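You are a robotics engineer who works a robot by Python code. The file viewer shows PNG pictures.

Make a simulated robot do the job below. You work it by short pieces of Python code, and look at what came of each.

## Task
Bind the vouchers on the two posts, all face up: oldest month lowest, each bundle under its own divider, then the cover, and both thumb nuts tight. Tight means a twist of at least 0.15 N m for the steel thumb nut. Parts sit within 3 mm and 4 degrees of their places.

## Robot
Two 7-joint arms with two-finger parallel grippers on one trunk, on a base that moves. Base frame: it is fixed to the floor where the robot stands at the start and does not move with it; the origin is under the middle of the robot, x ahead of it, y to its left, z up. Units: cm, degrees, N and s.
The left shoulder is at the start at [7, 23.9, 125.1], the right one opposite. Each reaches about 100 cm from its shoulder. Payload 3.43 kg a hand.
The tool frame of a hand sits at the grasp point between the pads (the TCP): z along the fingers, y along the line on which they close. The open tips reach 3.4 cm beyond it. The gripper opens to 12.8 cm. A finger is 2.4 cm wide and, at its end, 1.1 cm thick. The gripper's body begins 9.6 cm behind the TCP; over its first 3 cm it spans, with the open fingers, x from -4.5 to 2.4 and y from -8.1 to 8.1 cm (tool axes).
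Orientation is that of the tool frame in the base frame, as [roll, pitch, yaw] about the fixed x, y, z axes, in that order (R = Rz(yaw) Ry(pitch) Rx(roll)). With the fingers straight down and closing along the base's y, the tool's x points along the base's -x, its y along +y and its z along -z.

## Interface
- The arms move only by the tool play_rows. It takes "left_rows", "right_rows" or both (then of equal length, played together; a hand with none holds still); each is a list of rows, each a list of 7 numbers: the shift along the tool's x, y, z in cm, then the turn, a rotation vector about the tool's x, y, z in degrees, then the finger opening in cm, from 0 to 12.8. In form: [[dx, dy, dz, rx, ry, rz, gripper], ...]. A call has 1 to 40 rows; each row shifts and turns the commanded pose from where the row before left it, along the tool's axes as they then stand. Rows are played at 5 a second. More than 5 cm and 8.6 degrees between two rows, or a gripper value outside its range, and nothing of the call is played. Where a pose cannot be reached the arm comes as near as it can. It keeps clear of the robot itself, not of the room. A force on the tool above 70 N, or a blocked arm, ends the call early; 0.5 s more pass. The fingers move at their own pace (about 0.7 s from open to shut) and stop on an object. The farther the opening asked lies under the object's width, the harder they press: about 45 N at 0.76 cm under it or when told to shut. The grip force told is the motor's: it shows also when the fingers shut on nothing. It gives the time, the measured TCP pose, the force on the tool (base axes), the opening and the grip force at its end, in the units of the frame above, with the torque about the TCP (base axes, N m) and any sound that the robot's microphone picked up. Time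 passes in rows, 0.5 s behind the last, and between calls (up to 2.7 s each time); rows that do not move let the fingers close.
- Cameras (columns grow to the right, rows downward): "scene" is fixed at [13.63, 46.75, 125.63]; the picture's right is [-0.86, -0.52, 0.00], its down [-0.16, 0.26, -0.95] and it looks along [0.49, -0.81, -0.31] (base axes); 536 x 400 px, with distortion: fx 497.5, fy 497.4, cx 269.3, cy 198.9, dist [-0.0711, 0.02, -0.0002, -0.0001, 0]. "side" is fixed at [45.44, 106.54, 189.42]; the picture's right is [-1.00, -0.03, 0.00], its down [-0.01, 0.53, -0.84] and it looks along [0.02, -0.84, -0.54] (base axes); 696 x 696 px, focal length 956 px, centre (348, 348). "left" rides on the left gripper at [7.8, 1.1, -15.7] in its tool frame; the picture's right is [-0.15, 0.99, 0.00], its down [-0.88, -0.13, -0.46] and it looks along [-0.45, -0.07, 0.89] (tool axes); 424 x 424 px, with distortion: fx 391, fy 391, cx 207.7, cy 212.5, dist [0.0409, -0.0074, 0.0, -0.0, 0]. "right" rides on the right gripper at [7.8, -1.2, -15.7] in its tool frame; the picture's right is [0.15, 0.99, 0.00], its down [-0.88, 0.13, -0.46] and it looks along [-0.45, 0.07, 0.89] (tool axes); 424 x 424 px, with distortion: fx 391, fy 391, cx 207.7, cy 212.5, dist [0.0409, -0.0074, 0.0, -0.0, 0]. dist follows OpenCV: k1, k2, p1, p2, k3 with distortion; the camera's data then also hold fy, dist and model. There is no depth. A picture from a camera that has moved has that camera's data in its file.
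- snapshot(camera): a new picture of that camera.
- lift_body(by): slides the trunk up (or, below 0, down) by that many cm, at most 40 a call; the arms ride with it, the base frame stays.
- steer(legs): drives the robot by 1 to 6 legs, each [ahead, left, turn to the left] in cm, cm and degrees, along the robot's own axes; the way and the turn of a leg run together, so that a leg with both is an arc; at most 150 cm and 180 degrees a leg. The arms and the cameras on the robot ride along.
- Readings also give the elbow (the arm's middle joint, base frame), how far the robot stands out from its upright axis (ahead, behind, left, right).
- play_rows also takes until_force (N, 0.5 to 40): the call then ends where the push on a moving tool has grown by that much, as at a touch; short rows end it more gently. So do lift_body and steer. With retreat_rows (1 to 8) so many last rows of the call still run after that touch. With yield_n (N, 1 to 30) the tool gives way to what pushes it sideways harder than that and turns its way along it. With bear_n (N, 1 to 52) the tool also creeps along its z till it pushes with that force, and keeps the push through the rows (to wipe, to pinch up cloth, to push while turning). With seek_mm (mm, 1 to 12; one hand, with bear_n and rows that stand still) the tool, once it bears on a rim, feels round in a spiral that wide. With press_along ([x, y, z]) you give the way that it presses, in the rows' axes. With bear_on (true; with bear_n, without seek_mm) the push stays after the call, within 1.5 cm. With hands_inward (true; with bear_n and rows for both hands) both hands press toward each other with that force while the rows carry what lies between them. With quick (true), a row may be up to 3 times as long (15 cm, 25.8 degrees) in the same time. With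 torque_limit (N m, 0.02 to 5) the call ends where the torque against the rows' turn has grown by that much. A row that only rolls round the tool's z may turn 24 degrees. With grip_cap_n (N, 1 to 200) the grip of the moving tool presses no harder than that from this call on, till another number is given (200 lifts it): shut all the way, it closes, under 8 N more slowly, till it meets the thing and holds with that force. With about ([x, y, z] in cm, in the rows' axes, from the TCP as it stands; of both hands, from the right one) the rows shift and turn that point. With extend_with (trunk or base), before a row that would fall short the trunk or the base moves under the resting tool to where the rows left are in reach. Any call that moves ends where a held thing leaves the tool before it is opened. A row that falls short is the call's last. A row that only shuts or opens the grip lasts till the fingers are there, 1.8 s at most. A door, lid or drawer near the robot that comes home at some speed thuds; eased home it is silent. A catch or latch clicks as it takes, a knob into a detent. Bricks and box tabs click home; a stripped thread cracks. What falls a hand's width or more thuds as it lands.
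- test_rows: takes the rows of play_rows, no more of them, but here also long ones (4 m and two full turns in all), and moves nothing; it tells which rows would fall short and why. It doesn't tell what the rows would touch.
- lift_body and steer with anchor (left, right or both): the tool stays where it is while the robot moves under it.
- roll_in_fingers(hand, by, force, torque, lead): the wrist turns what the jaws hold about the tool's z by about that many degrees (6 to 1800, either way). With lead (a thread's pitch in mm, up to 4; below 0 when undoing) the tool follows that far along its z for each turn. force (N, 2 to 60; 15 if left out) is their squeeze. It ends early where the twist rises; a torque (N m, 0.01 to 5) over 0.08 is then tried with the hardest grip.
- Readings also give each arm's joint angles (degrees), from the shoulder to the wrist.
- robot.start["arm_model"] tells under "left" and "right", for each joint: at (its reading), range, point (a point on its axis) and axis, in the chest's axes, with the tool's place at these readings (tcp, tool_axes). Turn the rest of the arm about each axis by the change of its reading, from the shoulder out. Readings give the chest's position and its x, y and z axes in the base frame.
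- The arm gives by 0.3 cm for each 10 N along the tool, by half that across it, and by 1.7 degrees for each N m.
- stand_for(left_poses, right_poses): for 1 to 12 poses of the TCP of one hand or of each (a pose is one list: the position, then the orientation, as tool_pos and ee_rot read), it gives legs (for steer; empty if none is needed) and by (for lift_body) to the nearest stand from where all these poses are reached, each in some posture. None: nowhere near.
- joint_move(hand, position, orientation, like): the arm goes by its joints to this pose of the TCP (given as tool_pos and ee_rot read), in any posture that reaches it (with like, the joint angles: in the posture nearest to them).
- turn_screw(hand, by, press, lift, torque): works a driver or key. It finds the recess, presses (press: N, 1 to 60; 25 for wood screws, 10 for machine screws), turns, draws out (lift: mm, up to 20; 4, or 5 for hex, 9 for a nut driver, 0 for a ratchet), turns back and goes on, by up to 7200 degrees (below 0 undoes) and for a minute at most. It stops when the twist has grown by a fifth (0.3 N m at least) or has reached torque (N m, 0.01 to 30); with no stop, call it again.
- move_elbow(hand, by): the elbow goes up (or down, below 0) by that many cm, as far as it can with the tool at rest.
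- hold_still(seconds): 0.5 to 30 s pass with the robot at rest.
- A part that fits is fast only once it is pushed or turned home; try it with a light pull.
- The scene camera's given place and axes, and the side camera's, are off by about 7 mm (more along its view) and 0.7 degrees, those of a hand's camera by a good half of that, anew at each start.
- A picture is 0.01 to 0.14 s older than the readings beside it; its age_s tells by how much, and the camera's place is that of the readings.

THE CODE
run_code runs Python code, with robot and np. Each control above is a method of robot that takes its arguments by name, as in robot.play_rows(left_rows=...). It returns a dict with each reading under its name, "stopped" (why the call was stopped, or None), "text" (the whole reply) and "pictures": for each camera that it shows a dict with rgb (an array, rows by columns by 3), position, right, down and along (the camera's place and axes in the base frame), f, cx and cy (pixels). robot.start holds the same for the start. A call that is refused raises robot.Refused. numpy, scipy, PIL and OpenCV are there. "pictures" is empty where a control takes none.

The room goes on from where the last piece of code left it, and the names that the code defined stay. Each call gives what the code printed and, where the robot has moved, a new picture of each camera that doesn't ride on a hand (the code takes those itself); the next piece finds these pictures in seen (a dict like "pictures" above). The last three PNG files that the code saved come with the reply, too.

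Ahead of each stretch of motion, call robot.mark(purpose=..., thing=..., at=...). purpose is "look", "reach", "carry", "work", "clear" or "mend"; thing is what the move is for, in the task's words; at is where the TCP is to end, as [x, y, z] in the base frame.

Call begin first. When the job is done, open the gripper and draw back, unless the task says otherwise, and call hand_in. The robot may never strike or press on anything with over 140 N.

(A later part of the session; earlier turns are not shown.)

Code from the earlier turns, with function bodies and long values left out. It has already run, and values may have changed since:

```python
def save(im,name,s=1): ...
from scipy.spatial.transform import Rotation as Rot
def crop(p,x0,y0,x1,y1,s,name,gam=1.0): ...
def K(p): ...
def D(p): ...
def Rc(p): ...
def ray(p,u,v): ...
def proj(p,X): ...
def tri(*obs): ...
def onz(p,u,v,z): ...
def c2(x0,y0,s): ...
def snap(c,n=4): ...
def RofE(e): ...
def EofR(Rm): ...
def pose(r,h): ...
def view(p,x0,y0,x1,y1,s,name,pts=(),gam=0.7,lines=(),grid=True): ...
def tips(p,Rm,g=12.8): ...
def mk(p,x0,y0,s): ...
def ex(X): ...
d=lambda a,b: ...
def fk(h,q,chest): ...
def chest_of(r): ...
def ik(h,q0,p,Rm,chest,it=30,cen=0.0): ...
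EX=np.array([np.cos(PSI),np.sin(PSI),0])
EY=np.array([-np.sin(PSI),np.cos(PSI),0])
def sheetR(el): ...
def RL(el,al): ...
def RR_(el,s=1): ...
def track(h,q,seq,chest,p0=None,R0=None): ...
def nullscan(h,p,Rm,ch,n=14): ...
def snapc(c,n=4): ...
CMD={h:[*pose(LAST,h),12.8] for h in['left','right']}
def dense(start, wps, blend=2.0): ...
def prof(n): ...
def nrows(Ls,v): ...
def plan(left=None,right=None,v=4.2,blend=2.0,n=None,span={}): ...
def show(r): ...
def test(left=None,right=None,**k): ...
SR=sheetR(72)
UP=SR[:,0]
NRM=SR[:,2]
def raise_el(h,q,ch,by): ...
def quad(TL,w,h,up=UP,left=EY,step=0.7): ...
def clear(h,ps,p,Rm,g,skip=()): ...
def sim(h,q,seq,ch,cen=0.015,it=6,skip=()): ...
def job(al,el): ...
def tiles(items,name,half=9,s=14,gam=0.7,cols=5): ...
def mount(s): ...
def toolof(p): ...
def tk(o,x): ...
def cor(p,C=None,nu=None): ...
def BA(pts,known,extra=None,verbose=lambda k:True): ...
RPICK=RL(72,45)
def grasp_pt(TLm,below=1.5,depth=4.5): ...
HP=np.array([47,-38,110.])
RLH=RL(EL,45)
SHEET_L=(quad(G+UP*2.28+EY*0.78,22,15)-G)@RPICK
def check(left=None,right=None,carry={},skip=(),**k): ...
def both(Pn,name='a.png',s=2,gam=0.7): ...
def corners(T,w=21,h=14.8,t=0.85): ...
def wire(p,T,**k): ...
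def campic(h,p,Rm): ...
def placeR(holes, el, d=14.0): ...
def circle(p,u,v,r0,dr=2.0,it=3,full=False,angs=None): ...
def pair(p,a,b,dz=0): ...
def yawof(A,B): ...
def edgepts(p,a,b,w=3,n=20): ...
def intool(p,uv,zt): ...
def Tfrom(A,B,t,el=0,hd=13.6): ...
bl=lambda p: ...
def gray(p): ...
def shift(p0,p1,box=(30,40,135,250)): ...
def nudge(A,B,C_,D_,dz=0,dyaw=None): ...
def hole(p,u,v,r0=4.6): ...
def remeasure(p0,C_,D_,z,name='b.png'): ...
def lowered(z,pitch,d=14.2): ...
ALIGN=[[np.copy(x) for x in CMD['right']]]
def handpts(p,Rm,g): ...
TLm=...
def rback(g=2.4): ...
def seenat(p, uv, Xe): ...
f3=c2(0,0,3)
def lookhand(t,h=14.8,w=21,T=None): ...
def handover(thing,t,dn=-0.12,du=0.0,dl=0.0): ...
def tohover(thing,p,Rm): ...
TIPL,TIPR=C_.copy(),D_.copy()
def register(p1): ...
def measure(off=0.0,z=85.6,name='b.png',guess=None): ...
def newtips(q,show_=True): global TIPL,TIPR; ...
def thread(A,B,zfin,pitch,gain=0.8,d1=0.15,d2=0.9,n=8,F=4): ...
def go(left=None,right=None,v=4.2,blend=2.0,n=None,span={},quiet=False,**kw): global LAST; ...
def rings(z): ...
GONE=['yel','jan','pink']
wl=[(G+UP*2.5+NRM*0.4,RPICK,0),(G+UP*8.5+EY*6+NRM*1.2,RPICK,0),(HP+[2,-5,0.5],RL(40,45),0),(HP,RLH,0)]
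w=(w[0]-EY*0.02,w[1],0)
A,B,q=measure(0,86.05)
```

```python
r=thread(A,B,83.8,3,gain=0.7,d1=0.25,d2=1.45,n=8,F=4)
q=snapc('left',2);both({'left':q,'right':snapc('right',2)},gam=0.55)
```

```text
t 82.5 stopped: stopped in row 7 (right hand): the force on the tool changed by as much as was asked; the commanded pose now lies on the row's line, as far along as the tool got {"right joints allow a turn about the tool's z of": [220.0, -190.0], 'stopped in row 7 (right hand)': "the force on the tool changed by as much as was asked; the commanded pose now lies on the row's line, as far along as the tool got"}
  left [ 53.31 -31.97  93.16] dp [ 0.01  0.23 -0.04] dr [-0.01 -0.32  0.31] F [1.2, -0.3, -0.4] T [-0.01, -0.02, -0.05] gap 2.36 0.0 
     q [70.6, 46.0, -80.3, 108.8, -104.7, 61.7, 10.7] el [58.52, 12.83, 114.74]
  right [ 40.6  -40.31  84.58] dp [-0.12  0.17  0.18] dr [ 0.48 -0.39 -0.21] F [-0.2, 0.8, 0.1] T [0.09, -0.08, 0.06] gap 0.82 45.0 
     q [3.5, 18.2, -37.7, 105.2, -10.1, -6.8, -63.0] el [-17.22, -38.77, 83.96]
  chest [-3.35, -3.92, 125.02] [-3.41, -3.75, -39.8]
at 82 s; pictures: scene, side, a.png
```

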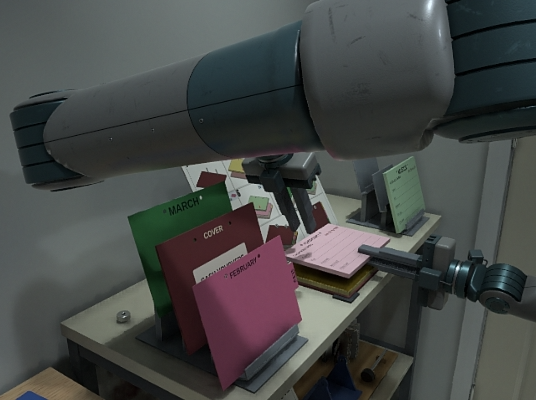

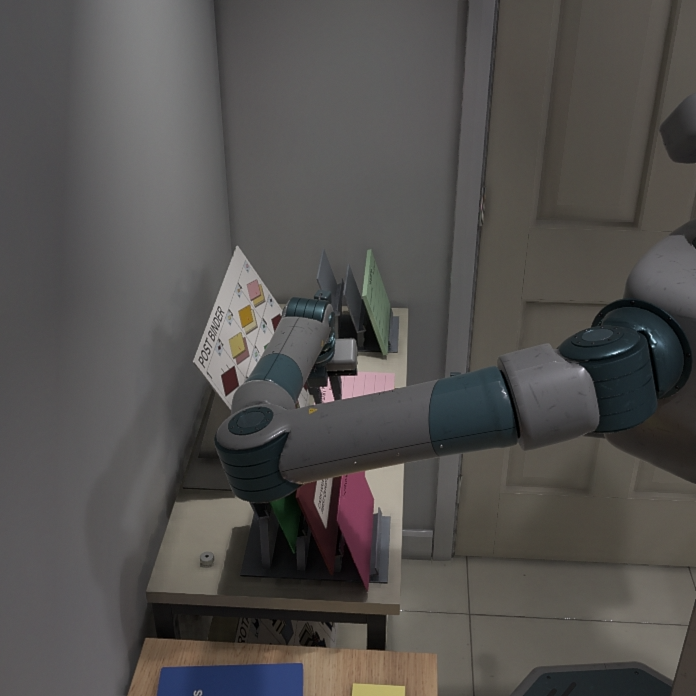

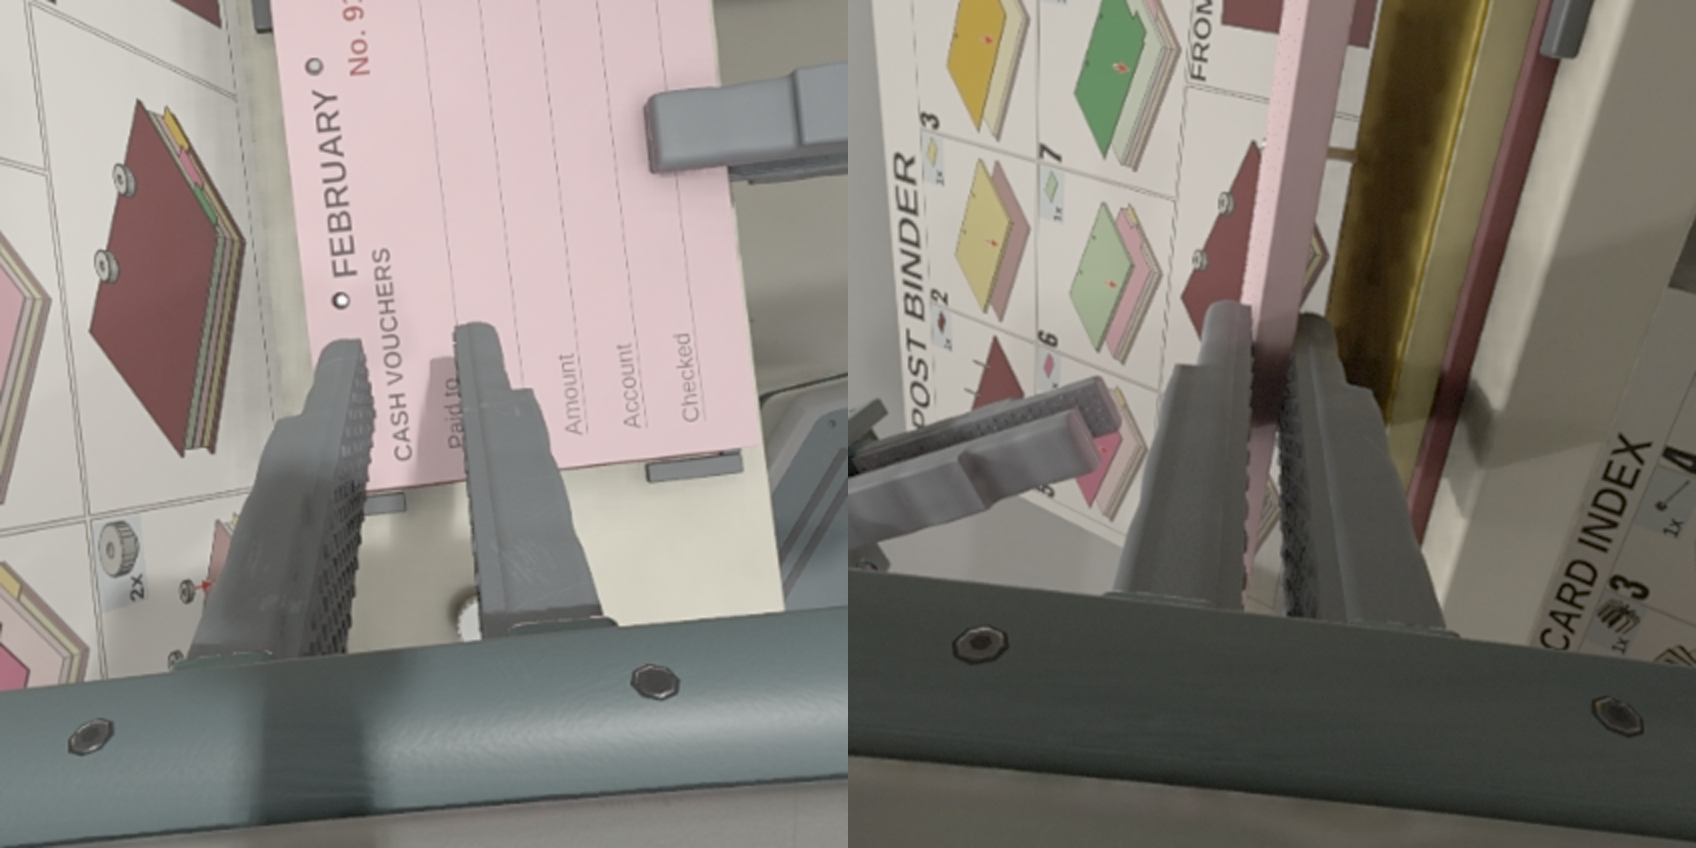

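```python
A,B,q=measure(0,84.7);q=rings(84.75)
```

```text
register 15 [ 0.06  0.06  0.2   0.14  0.09 -0.01] res 0.03
[[170.0, 149.87, 4.46, 0.07], [156.65, 32.89, 4.52, 0.04]]
hole - tip  L [ 0.06 -0.04 -0.18]  R [ 0.03 -0.05 -0.18] yaw -0.22
register 15 [ 0.06  0.06  0.2   0.14  0.09 -0.01] res 0.05
at 82 s; pictures: b.png, a.png
```

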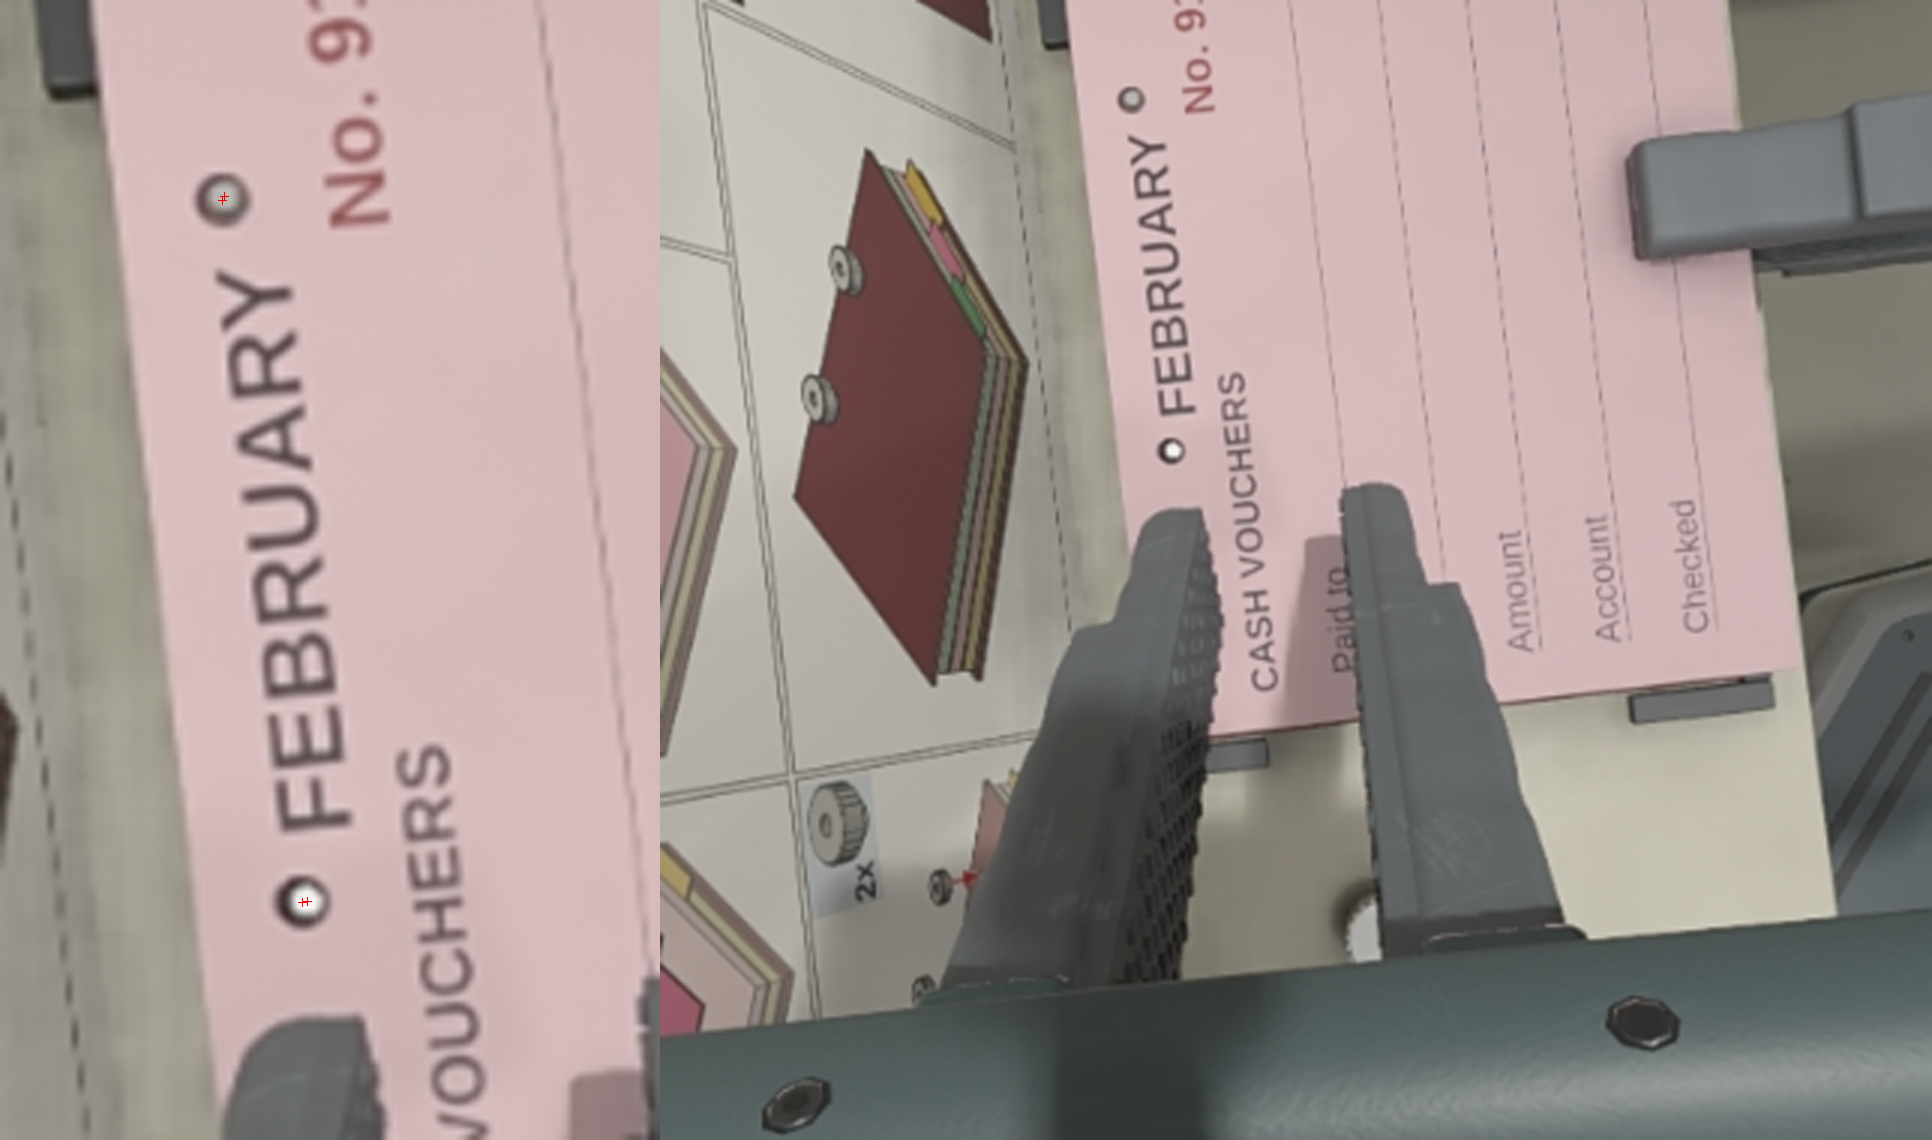

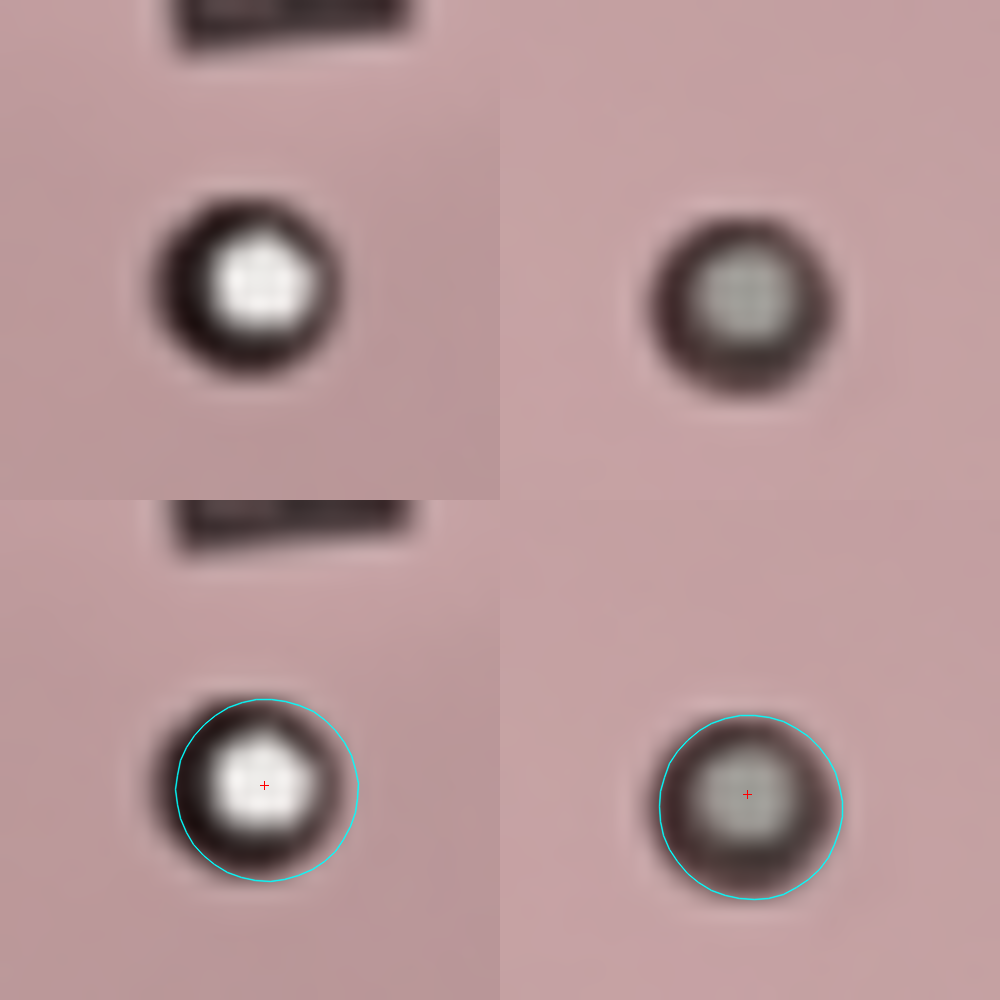

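```python
c=CMD['right'];print(c[0],np.degrees(-np.arcsin(c[1][2,2])))
robot.mark(purpose="mend",thing="February bundle",at=[40.6,-40.45,83.8])
r=go(right=[(c[0]+[-0.13,0.03,0.0],c[1],0)],n=2)
A,B,q=measure(0,84.6)
```

```text
[ 40.72 -40.48  84.4 ] 0.1726974147428669
t 83.3 stopped: None {"right joints allow a turn about the tool's z of": [220.0, -190.0]}
  left [ 53.34 -31.98  93.16] dp [ 0.04  0.22 -0.04] dr [-0.01 -0.32  0.31] F [0.3, 0.0, -0.3] T [0.06, 0.01, 0.02] gap 2.36 0.0 
     q [70.6, 46.0, -80.3, 108.9, -104.7, 61.7, 10.8] el [58.52, 12.83, 114.74]
  right [ 40.56 -40.17  84.28] dp [-0.03  0.28 -0.12] dr [ 0.21  0.22 -0.4 ] F [0.4, -0.5, -0.2] T [-0.01, 0.19, 0.04] gap 0.82 45.0 
     q [3.3, 18.2, -37.7, 105.5, -10.3, -7.5, -63.2] el [-17.21, -38.63, 83.69]
  chest [-3.31, -3.94, 125.02] [-3.41, -3.76, -39.8]
register 15 [ 0.06  0.08  0.21  0.1   0.12 -0.  ] res 0.04
[[171.33, 151.31, 4.56, 0.07], [158.63, 35.94, 4.69, 0.1]]
hole - tip  L [ 0.02  0.   -0.52]  R [-0.04 -0.01 -0.52] yaw -0.43
at 83 s; pictures: scene, side, b.png
```

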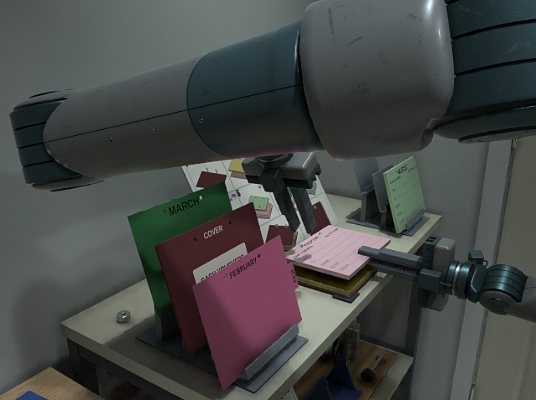

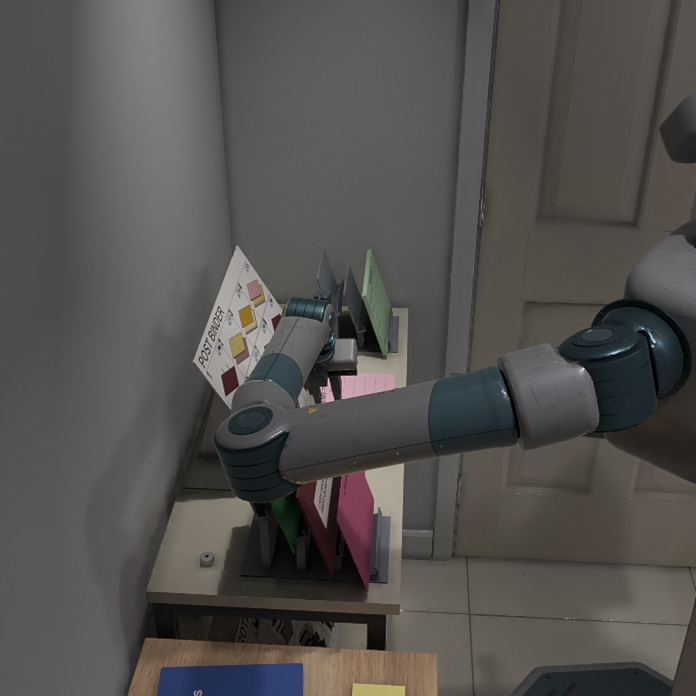

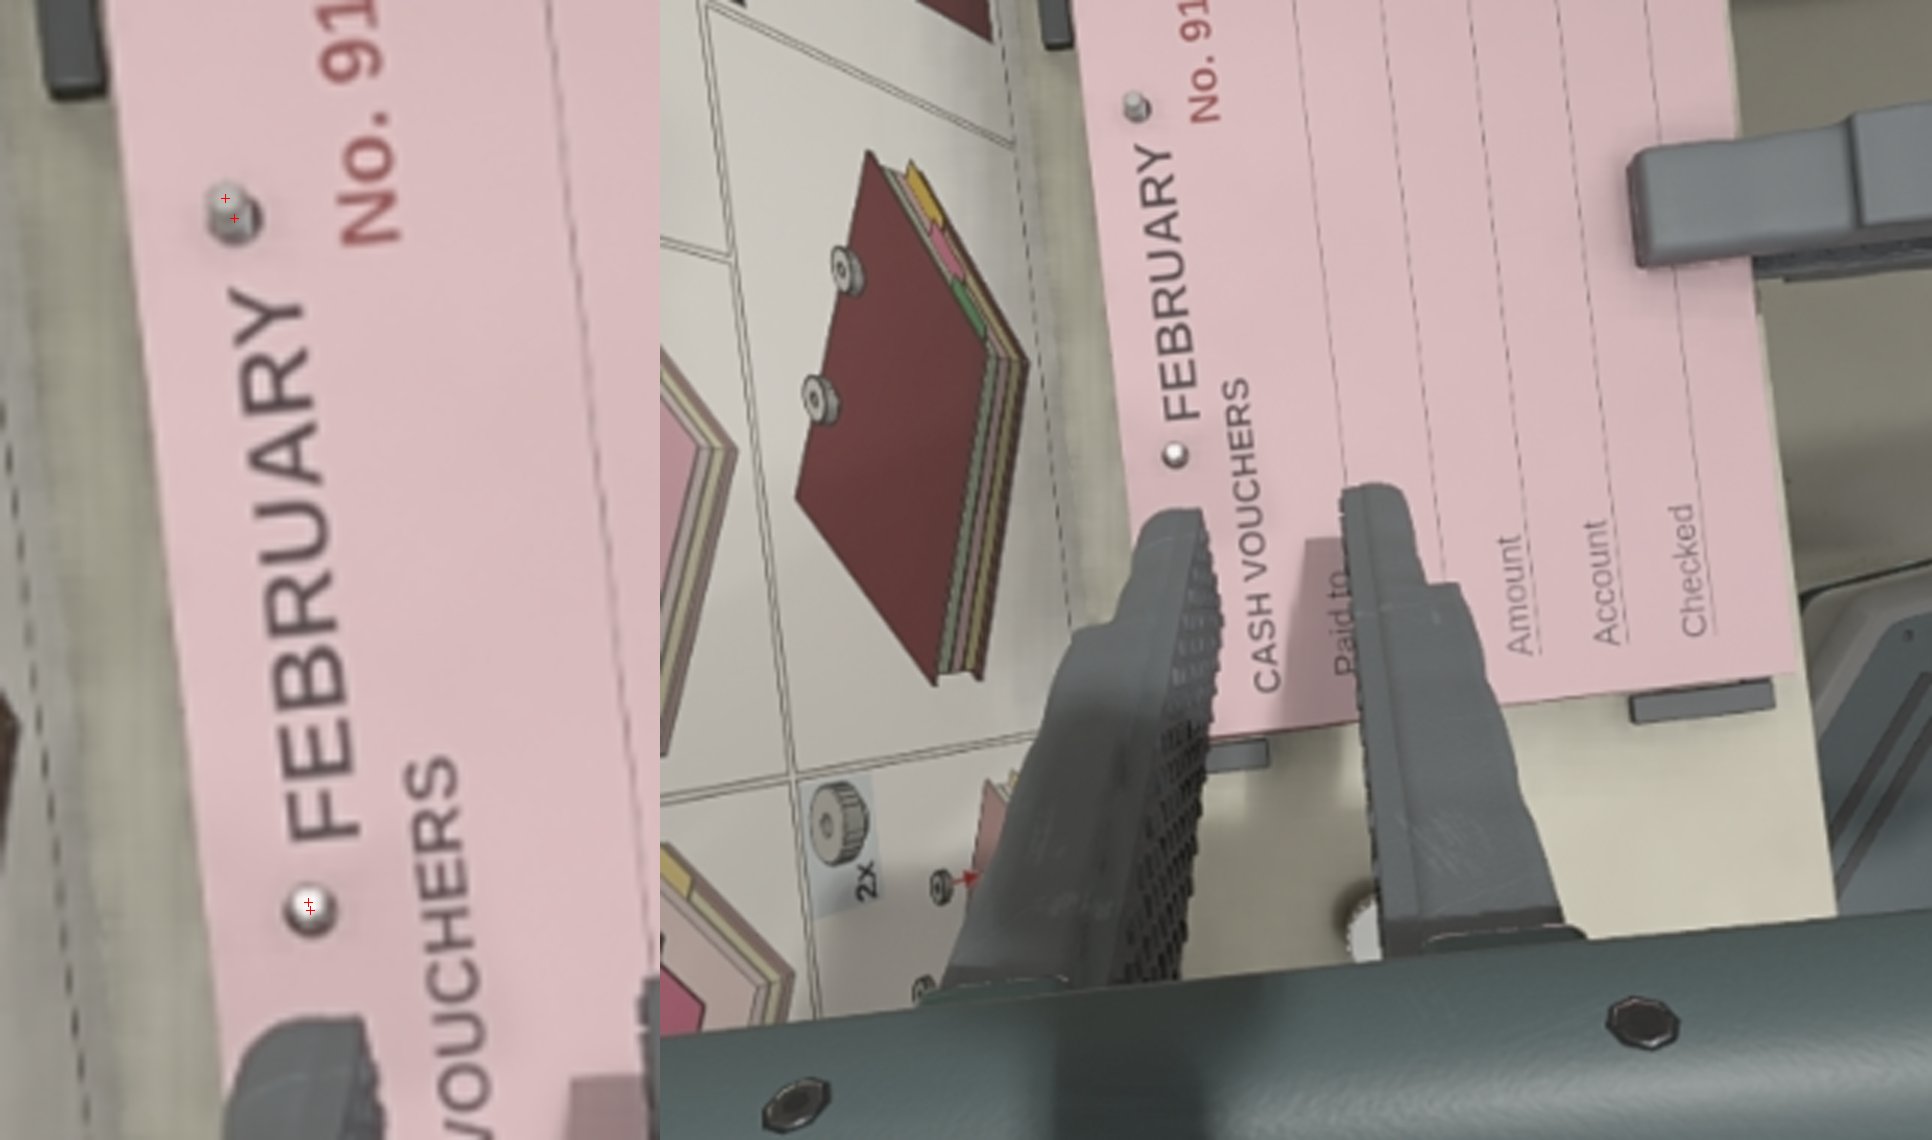

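```python
CMD['right'][0]=CMD['right'][0]+[0.08,0.2,-0.17];CMD['right'][1]=Rot.from_rotvec(np.radians([0.1,0.12,-0.25])).as_matrix()@CMD['right'][1]
robot.mark(purpose="carry",thing="February bundle",at=[40.7,-40.3,83.8])
w=lowered(83.8,2.7)
r=go(right=[w],n=4,until_force=6)
if not r['stopped']:
    robot.mark(purpose="clear",thing="February bundle",at=(w[0]-EX*5.5).round(1).tolist())
    r=go(right=[(w[0],w[1],1.35)],n=1)
both({c:snapc(c,2) for c in['left','right']},gam=0.55)
G=grasp_pt(TLm['feb'])+NRM*0.15;print(G)
wl=[([48,-27,104],RL(78,52),2.4),(G+UP*10-EY*7+NRM*0.5,RPICK,2.4),(G+UP*7.2,RPICK,2.4)]
check(wl,rback(),skip=GONE,blend={'left':3,'right':0.7},n=18)
```

```text
t 84.5 stopped: None {"right joints allow a turn about the tool's z of": [190.0, -220.0]}
  left [ 53.34 -31.96  93.16] dp [ 0.04  0.24 -0.04] dr [-0.01 -0.32  0.31] F [0.1, 0.2, -0.5] T [0.02, 0.0, 0.0] gap 2.36 0.0 
     q [70.6, 46.0, -80.3, 108.9, -104.7, 61.7, 10.8] el [58.63, 12.61, 115.04]
  right [ 40.57 -40.31  83.9 ] dp [-0.12 -0.05  0.1 ] dr [ 0.19 -0.31 -0.05] F [0.4, 0.2, 0.3] T [-0.02, 0.15, 0.0] gap 0.82 44.9 
     q [4.3, 19.3, -39.1, 106.3, -9.4, -10.6, -62.7] el [-16.87, -39.52, 84.22]
  chest [-3.3, -3.94, 125.02] [-3.41, -3.76, -39.8]
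t 85.0 stopped: None {'left_mean force': [0.15, 0.16, -0.1], 'right_mean force': [0.85, -0.5, -1.37], "right joints allow a turn about the tool's z of": [190.0, -220.0]}
  left [ 53.33 -31.97  93.16] dp [ 0.03  0.23 -0.04] dr [-0.01 -0.32  0.31] F [0.7, -0.4, -0.6] T [0.03, -0.01, -0.01] gap 2.36 0.1 
     q [70.6, 46.0, -80.3, 108.9, -104.7, 61.7, 10.8] el [58.63, 12.61, 115.04]
  right [ 40.54 -40.3   83.92] dp [-0.15 -0.04  0.12] dr [ 0.59 -0.42  0.04] F [1.5, 0.1, -2.5] T [-0.03, 0.08, -0.02] gap 1.34 1.1 
     q [4.2, 19.2, -39.0, 106.2, -9.4, -10.2, -62.6] el [-17.14, -39.39, 84.3]
  chest [-3.32, -3.95, 125.02] [-3.41, -3.76, -39.8]
[49.46  2.59 92.63]
left 18 rows q [ 57. 101. -79. 124. -47.  42. -50.] err 0.000 j6 42 61 elbow [ 41.  46. 128.] [((0.9, 18), 'cov/finger'), ((2.8, 18), 'feb/finger'), ((3.0, 17), 'rack1/finger'), ((3.6, 14), 'mar/body'), ((4.8, 3), 'cov/body')]
right 18 rows q [ -2.  18. -20. 108.  -7.  29. -62.] err 0.000 j6 -10 28 elbow [-20. -37.  84.] [((14.4, 0), 'sign/finger'), ((18.9, 17), 'grn/finger'), ((20.8, 0), 'feb/finger'), ((21.7, 0), 'feb/body'), ((21.7, 18), 'grn/body')]
between hands [ 9.6 10.2 11.5 13.8 16.3 17.9 19.5 21.2 23.2 25.6 28.3 31.2 34.3 37.4
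 40.4 43.4 45.5 46.9 47.3]
every row is in reach
at 85 s; pictures: scene, side, a.png
```

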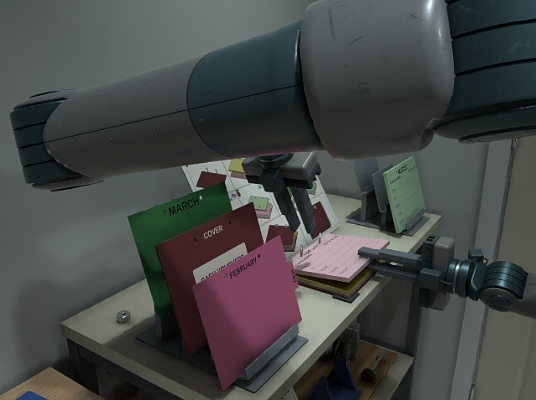

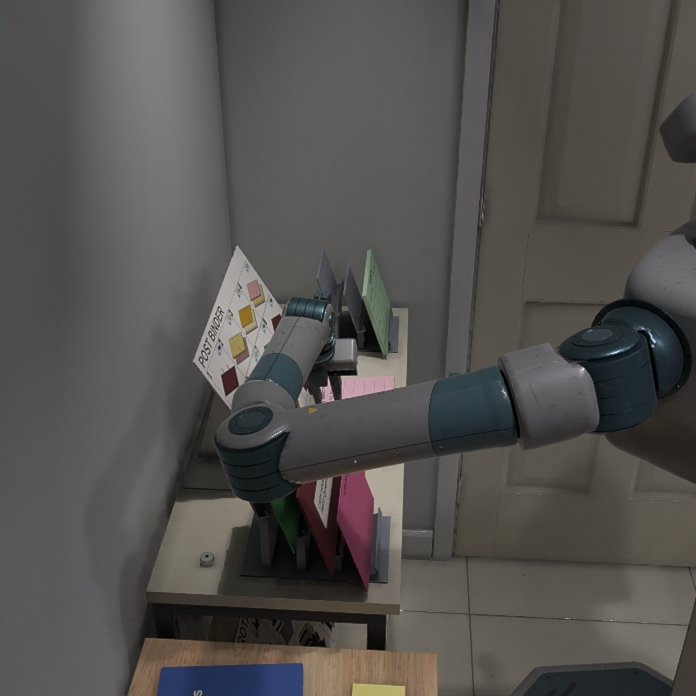

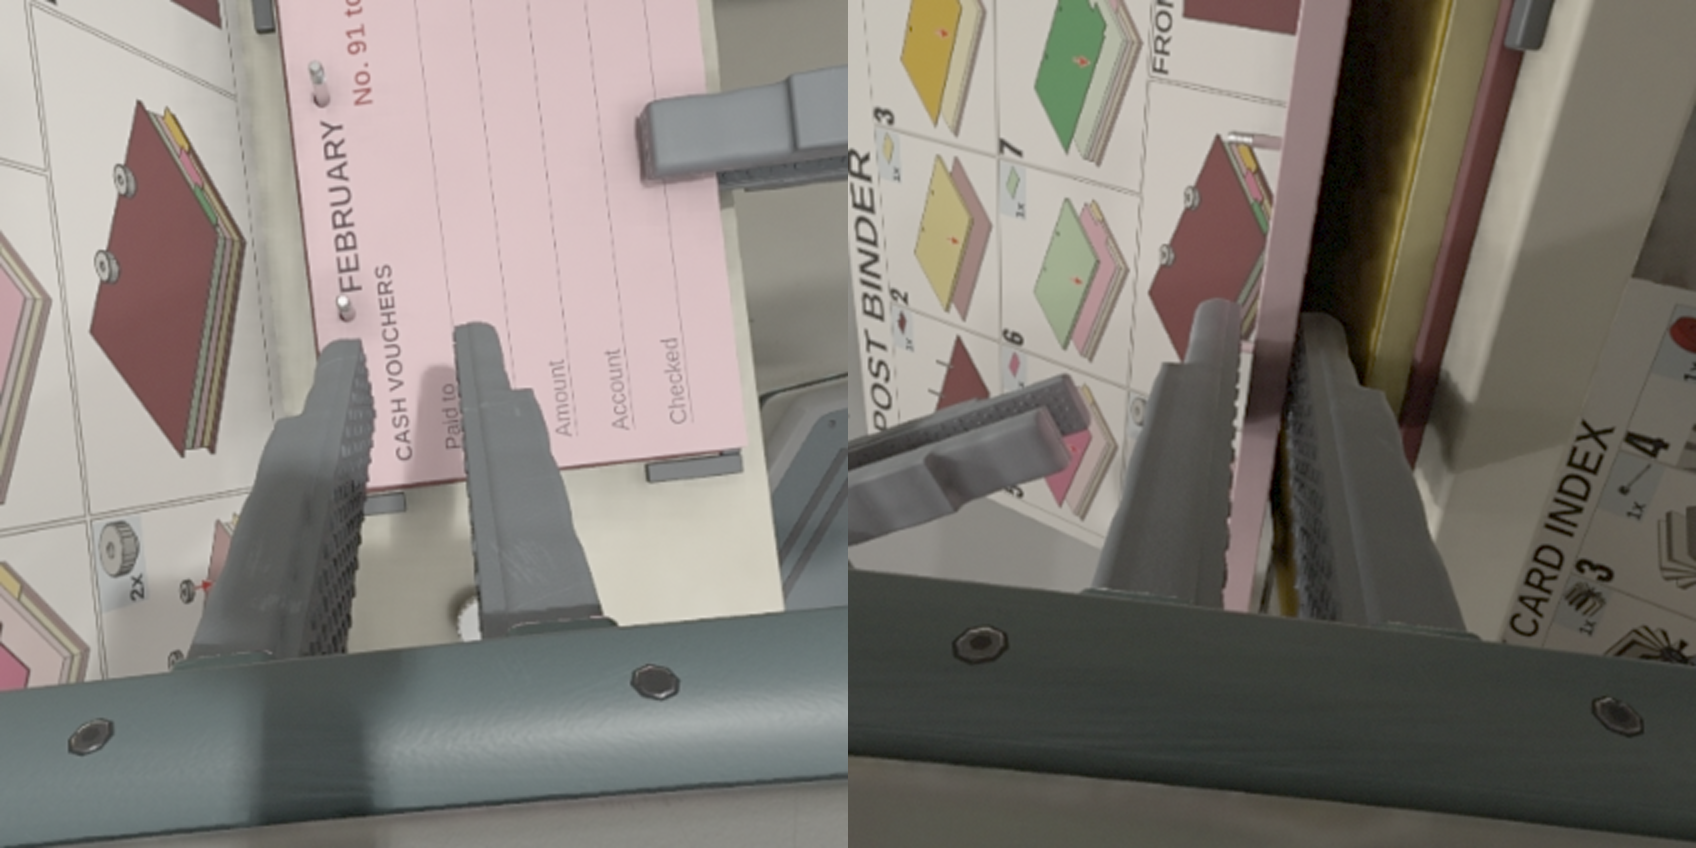

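```python
wl=[([47.5,-27,104],RL(78,52),1.9),(G+UP*10-EY*7+NRM*1.5,RPICK,1.9),(G+UP*7.2+NRM*0.5,RPICK,1.9)]
robot.mark(purpose="reach",thing="February divider",at=G.round(1).tolist())
r=go(wl,rback(),blend={'left':3,'right':0.7},n=19)
P9={c:snapc(c,3) for c in['left','scene']}
def incmd(p,Xs):
    pr,Rr=toolof(p);c=CMD[p['cam']];return proj(cor(p),pr+((np.array(Xs)-c[0])@c[1])@Rr.T)
ex_=[TLm['feb'],TLm['feb']-UP*14.8,TLm['feb']-EY*14]
print(incmd(P9['left'],ex_)*3+1)
view(P9['left'],0,0,424,424,3,'a.png',incmd(P9['left'],ex_));view(P9['scene'],270,215,420,315,6,'b.png')
```

```text
t 89.7 stopped: None {"left joints allow a turn about the tool's z of": [130.0, -330.0], "right joints allow a turn about the tool's z of": [300.0, -150.0]}
  left [51.14  2.79 99.71] dp [-0.06  0.26  0.08] dr [-0.14 -0.4   0.15] F [0.1, 0.4, 0.1] T [0.03, 0.01, -0.01] gap 2.06 0.1 
     q [56.5, 102.6, -79.5, 125.6, -47.0, 41.6, -51.3] el [40.5, 46.06, 128.94]
  right [ 31.19 -47.36  99.67] dp [-0.36 -0.23  0.24] dr [ 0.28 -0.41 -0.2 ] F [-0.4, 0.5, 1.1] T [0.02, 0.0, 0.02] gap 2.26 0.1 
     q [-2.9, 17.3, -19.3, 108.4, -7.8, 29.0, -61.0] el [-20.44, -36.13, 83.57]
  chest [-3.41, -3.63, 124.95] [-3.41, -3.76, -39.8]
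[[616.41 760.5 ]
 [669.92 853.2 ]
 [559.41 160.25]]
at 90 s; pictures: scene, side, a.png, b.png
```

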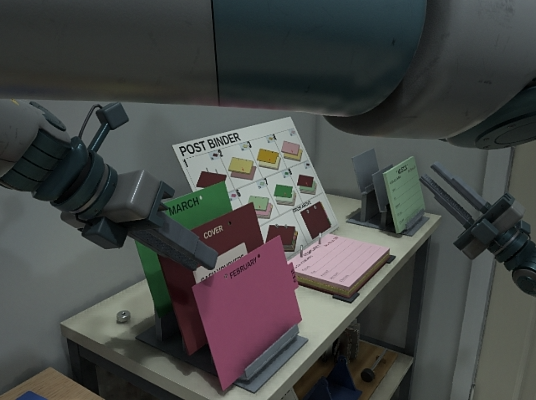

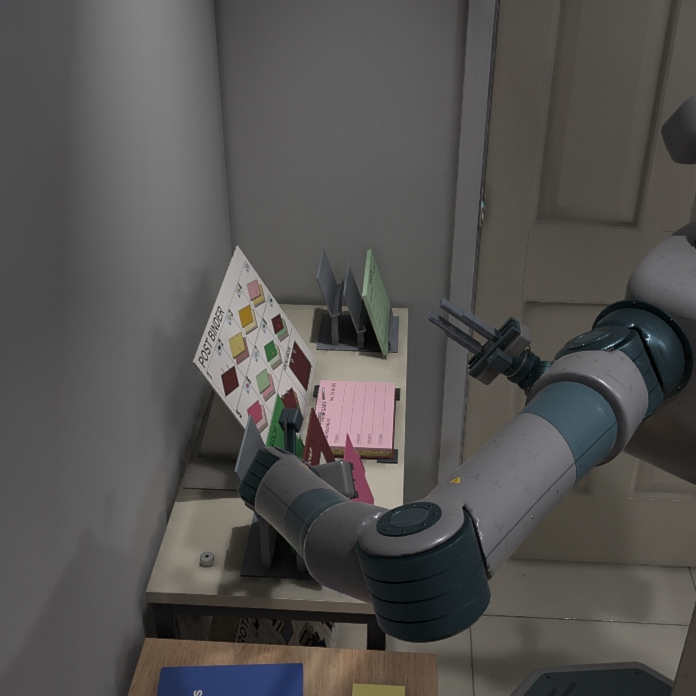

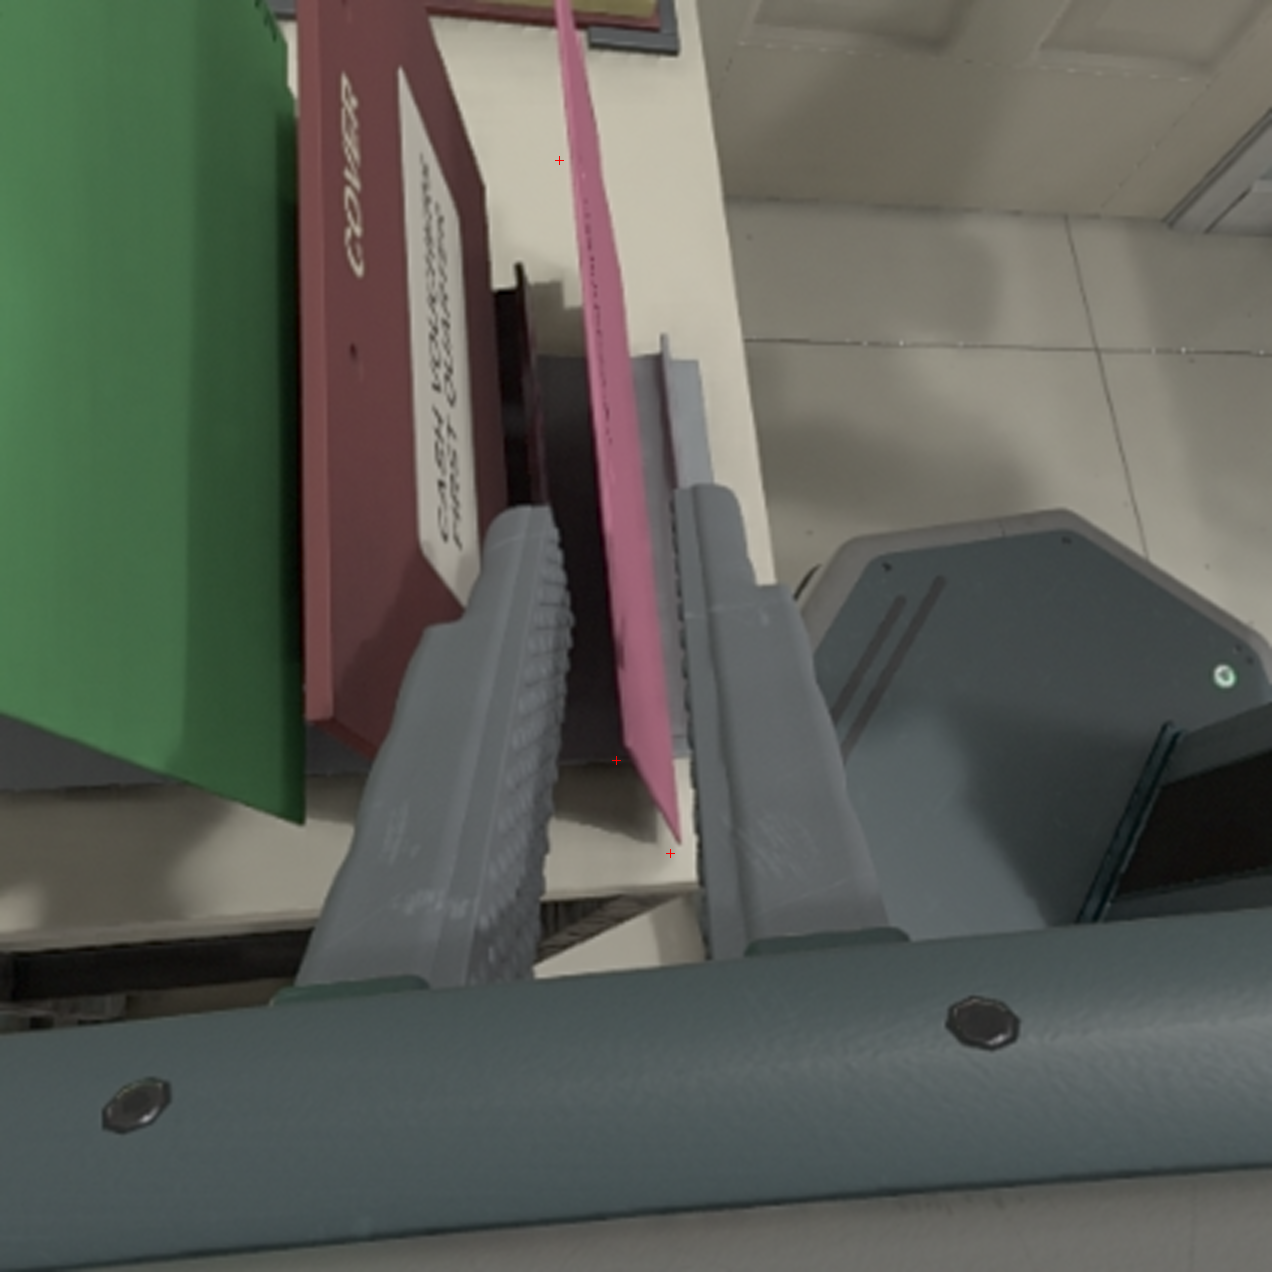

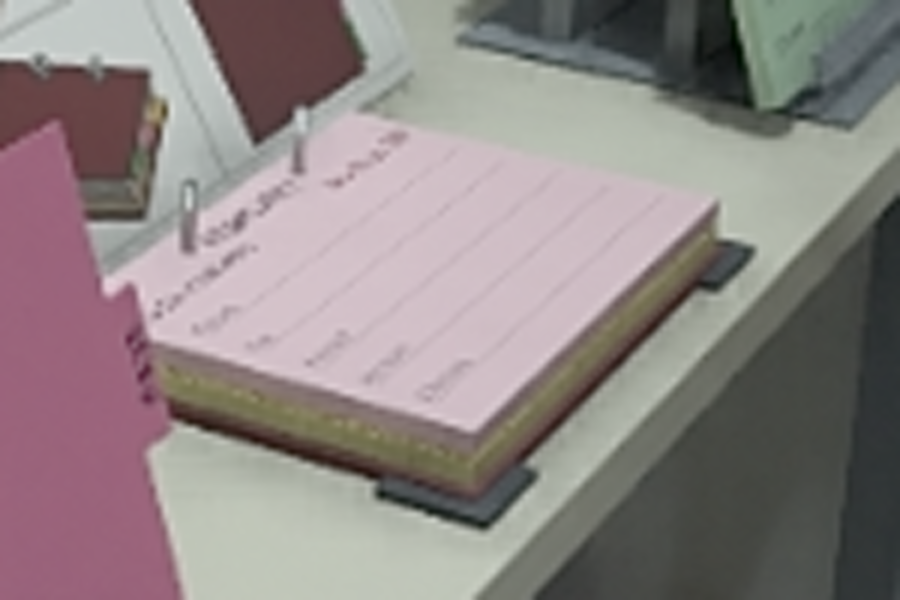

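```python
dv=seenat(P9['left'],f3(626,741),TLm['feb'])-TLm['feb'];print(dv@SR,(seenat(P9['left'],f3(681,845),ex_[1])-ex_[1])@SR)
print('cover',(seenat(P9['left'],f3(318,719),TLm['cov'])-TLm['cov'])@SR)
G=grasp_pt(TLm['feb']+dv)+NRM*0.08
r=go(left=[(G+UP*2+NRM*0.1,RPICK,1.9),(G,RPICK,1.9)],v=2.6,blend=0.5)
r=go(left=[(G,RPICK,0)],n=1)
GONE=['yel','jan','pink','feb']
wl=[(G+UP*4+NRM*0.8,RPICK,0),(G+UP*10+NRM*3.5-EY*10,RL(68,45),0),(HP+[1.5,7,0],RL(42,45),0),(HP,RLH,0)]
check(wl,[tuple(CMD['right'])],carry={'left':SHEET_L},skip=GONE+['rack0'],blend=1.5,v=3.4)
```

```text
[-0.08 -0.38  0.22] [-0.09 -0.23  0.37]
cover [-0.23 -0.36  0.23]
t 91.1 stopped: None {"left joints allow a turn about the tool's z of": [120.0, -340.0]}
  left [49.16  2.38 92.77] dp [-0.12  0.16  0.16] dr [-0.24 -0.43  0.25] F [0.5, 0.6, 0.4] T [0.02, -0.01, 0.0] gap 2.06 0.0 
     q [51.7, 98.5, -87.0, 125.1, -48.0, 31.6, -58.3] el [42.38, 44.81, 126.69]
  right [ 31.25 -47.39  99.61] dp [-0.3  -0.26  0.18] dr [ 0.28 -0.41 -0.2 ] F [0.6, -0.1, -1.1] T [-0.03, 0.0, -0.03] gap 2.26 0.0 
     q [-3.0, 17.3, -19.3, 108.3, -7.8, 29.1, -61.0] el [-20.44, -36.13, 83.57]
  chest [-3.4, -3.63, 124.95] [-3.41, -3.76, -39.8]
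t 91.7 stopped: None {'left_mean force': [0.03, 0.25, 0.49], 'right_mean force': [-0.14, 0.14, -0.04], "left joints allow a turn about the tool's z of": [120.0, -340.0]}
  left [49.19  2.35 92.77] dp [-0.09  0.13  0.16] dr [-0.2  -0.19  0.05] F [-1.0, 0.5, 0.6] T [0.05, 0.03, 0.03] gap 0.07 44.7 
     q [51.7, 98.4, -86.9, 125.0, -48.0, 31.8, -58.2] el [42.48, 44.96, 126.96]
  right [ 31.24 -47.38  99.6 ] dp [-0.31 -0.25  0.17] dr [ 0.28 -0.41 -0.2 ] F [0.6, -0.3, 0.1] T [-0.05, -0.02, 0.01] gap 2.26 0.0 
     q [-3.0, 17.3, -19.3, 108.3, -7.8, 29.1, -61.0] el [-20.44, -36.13, 83.57]
  chest [-3.41, -3.63, 124.95] [-3.41, -3.76, -39.8]
left 17 rows q [ 69.  43. -67.  99. -55.  52.  10.] err 0.000 j6 32 53 elbow [ 59.  11. 114.] [((2.3, 0), 'cov/finger'), ((3.4, 0), 'rack1/finger'), ((3.5, 0), 'cov/body'), ((4.1, 0), 'cov/sheet'), ((4.2, 3), 'mar/body')]
right 17 rows q [ -2.  17. -20. 107.  -8.  29. -61.] err 0.000 j6 29 29 elbow [-20. -36.  84.] [((18.9, 0), 'grn/finger'), ((21.7, 0), 'grn/body'), ((23.0, 0), 'rkgrn/finger'), ((24.7, 17), 'rkgrn/body'), ((25.0, 17), 'rkyel/finger')]
between hands [30.6 30.5 30.3 28.5 25.6 22.7 19.7 16.5 13.3 10.   6.8  4.2  3.3  3.2
  3.1  3.1  3.2  3.3]
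every row is in reach
at 92 s; pictures: scene, side
```

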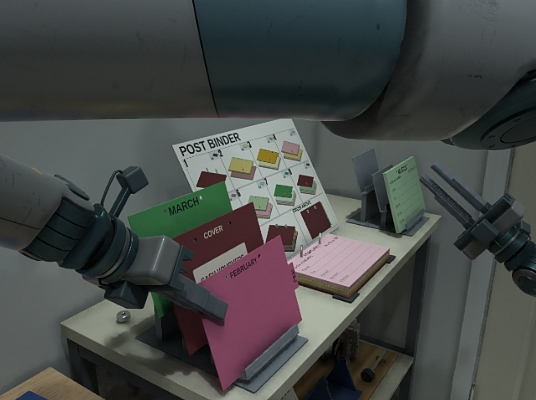

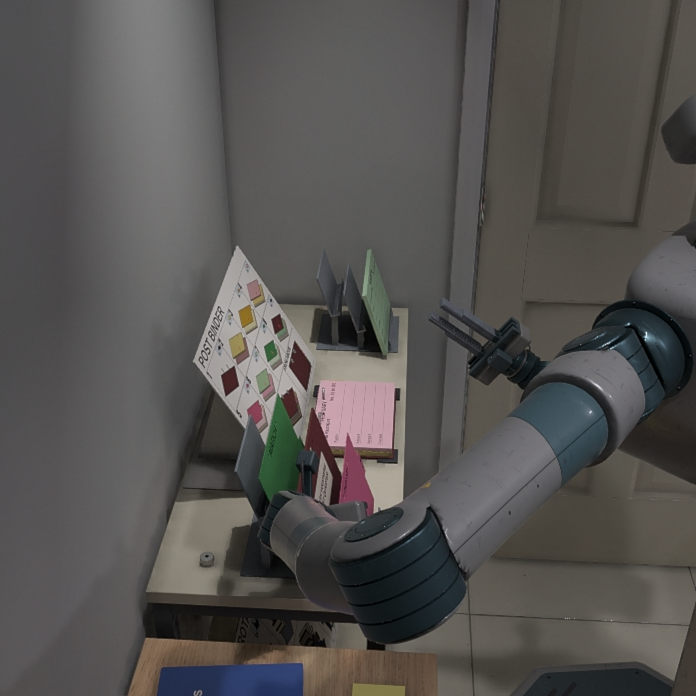

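```python
wl=[(G+UP*4+NRM*0.8,RPICK,0),(G+UP*10+NRM*3.5-EY*10,RL(68,45),0),(HP+[2.2,7,0.5],RL(42,45),0),(HP,RLH,0)]
robot.mark(purpose="carry",thing="February divider",at=HP.tolist())
r=go(wl,blend=1.5,v=3.4)
Pn=lookhand(0.08)
```

```text
t 95.6 stopped: None {"left joints allow a turn about the tool's z of": [190.0, -230.0]}
  left [ 47.25 -37.83 110.19] dp [0.25 0.17 0.19] dr [ 0.03 -0.16 -0.06] F [0.2, -0.3, -0.1] T [0.03, -0.03, 0.0] gap 0.07 45.0 
     q [71.2, 44.9, -70.1, 100.1, -53.0, 50.5, 8.4] el [58.67, 12.05, 115.68]
  right [ 31.22 -47.44  99.59] dp [-0.33 -0.31  0.16] dr [ 0.28 -0.41 -0.2 ] F [-0.5, -0.2, -0.3] T [-0.02, 0.02, 0.0] gap 2.26 0.1 
     q [-2.9, 17.8, -19.9, 108.5, -6.3, 29.1, -62.5] el [-20.58, -36.41, 83.91]
  chest [-3.35, -3.93, 125.05] [-3.41, -3.75, -39.8]
at 96 s; pictures: scene, side, a.png
```

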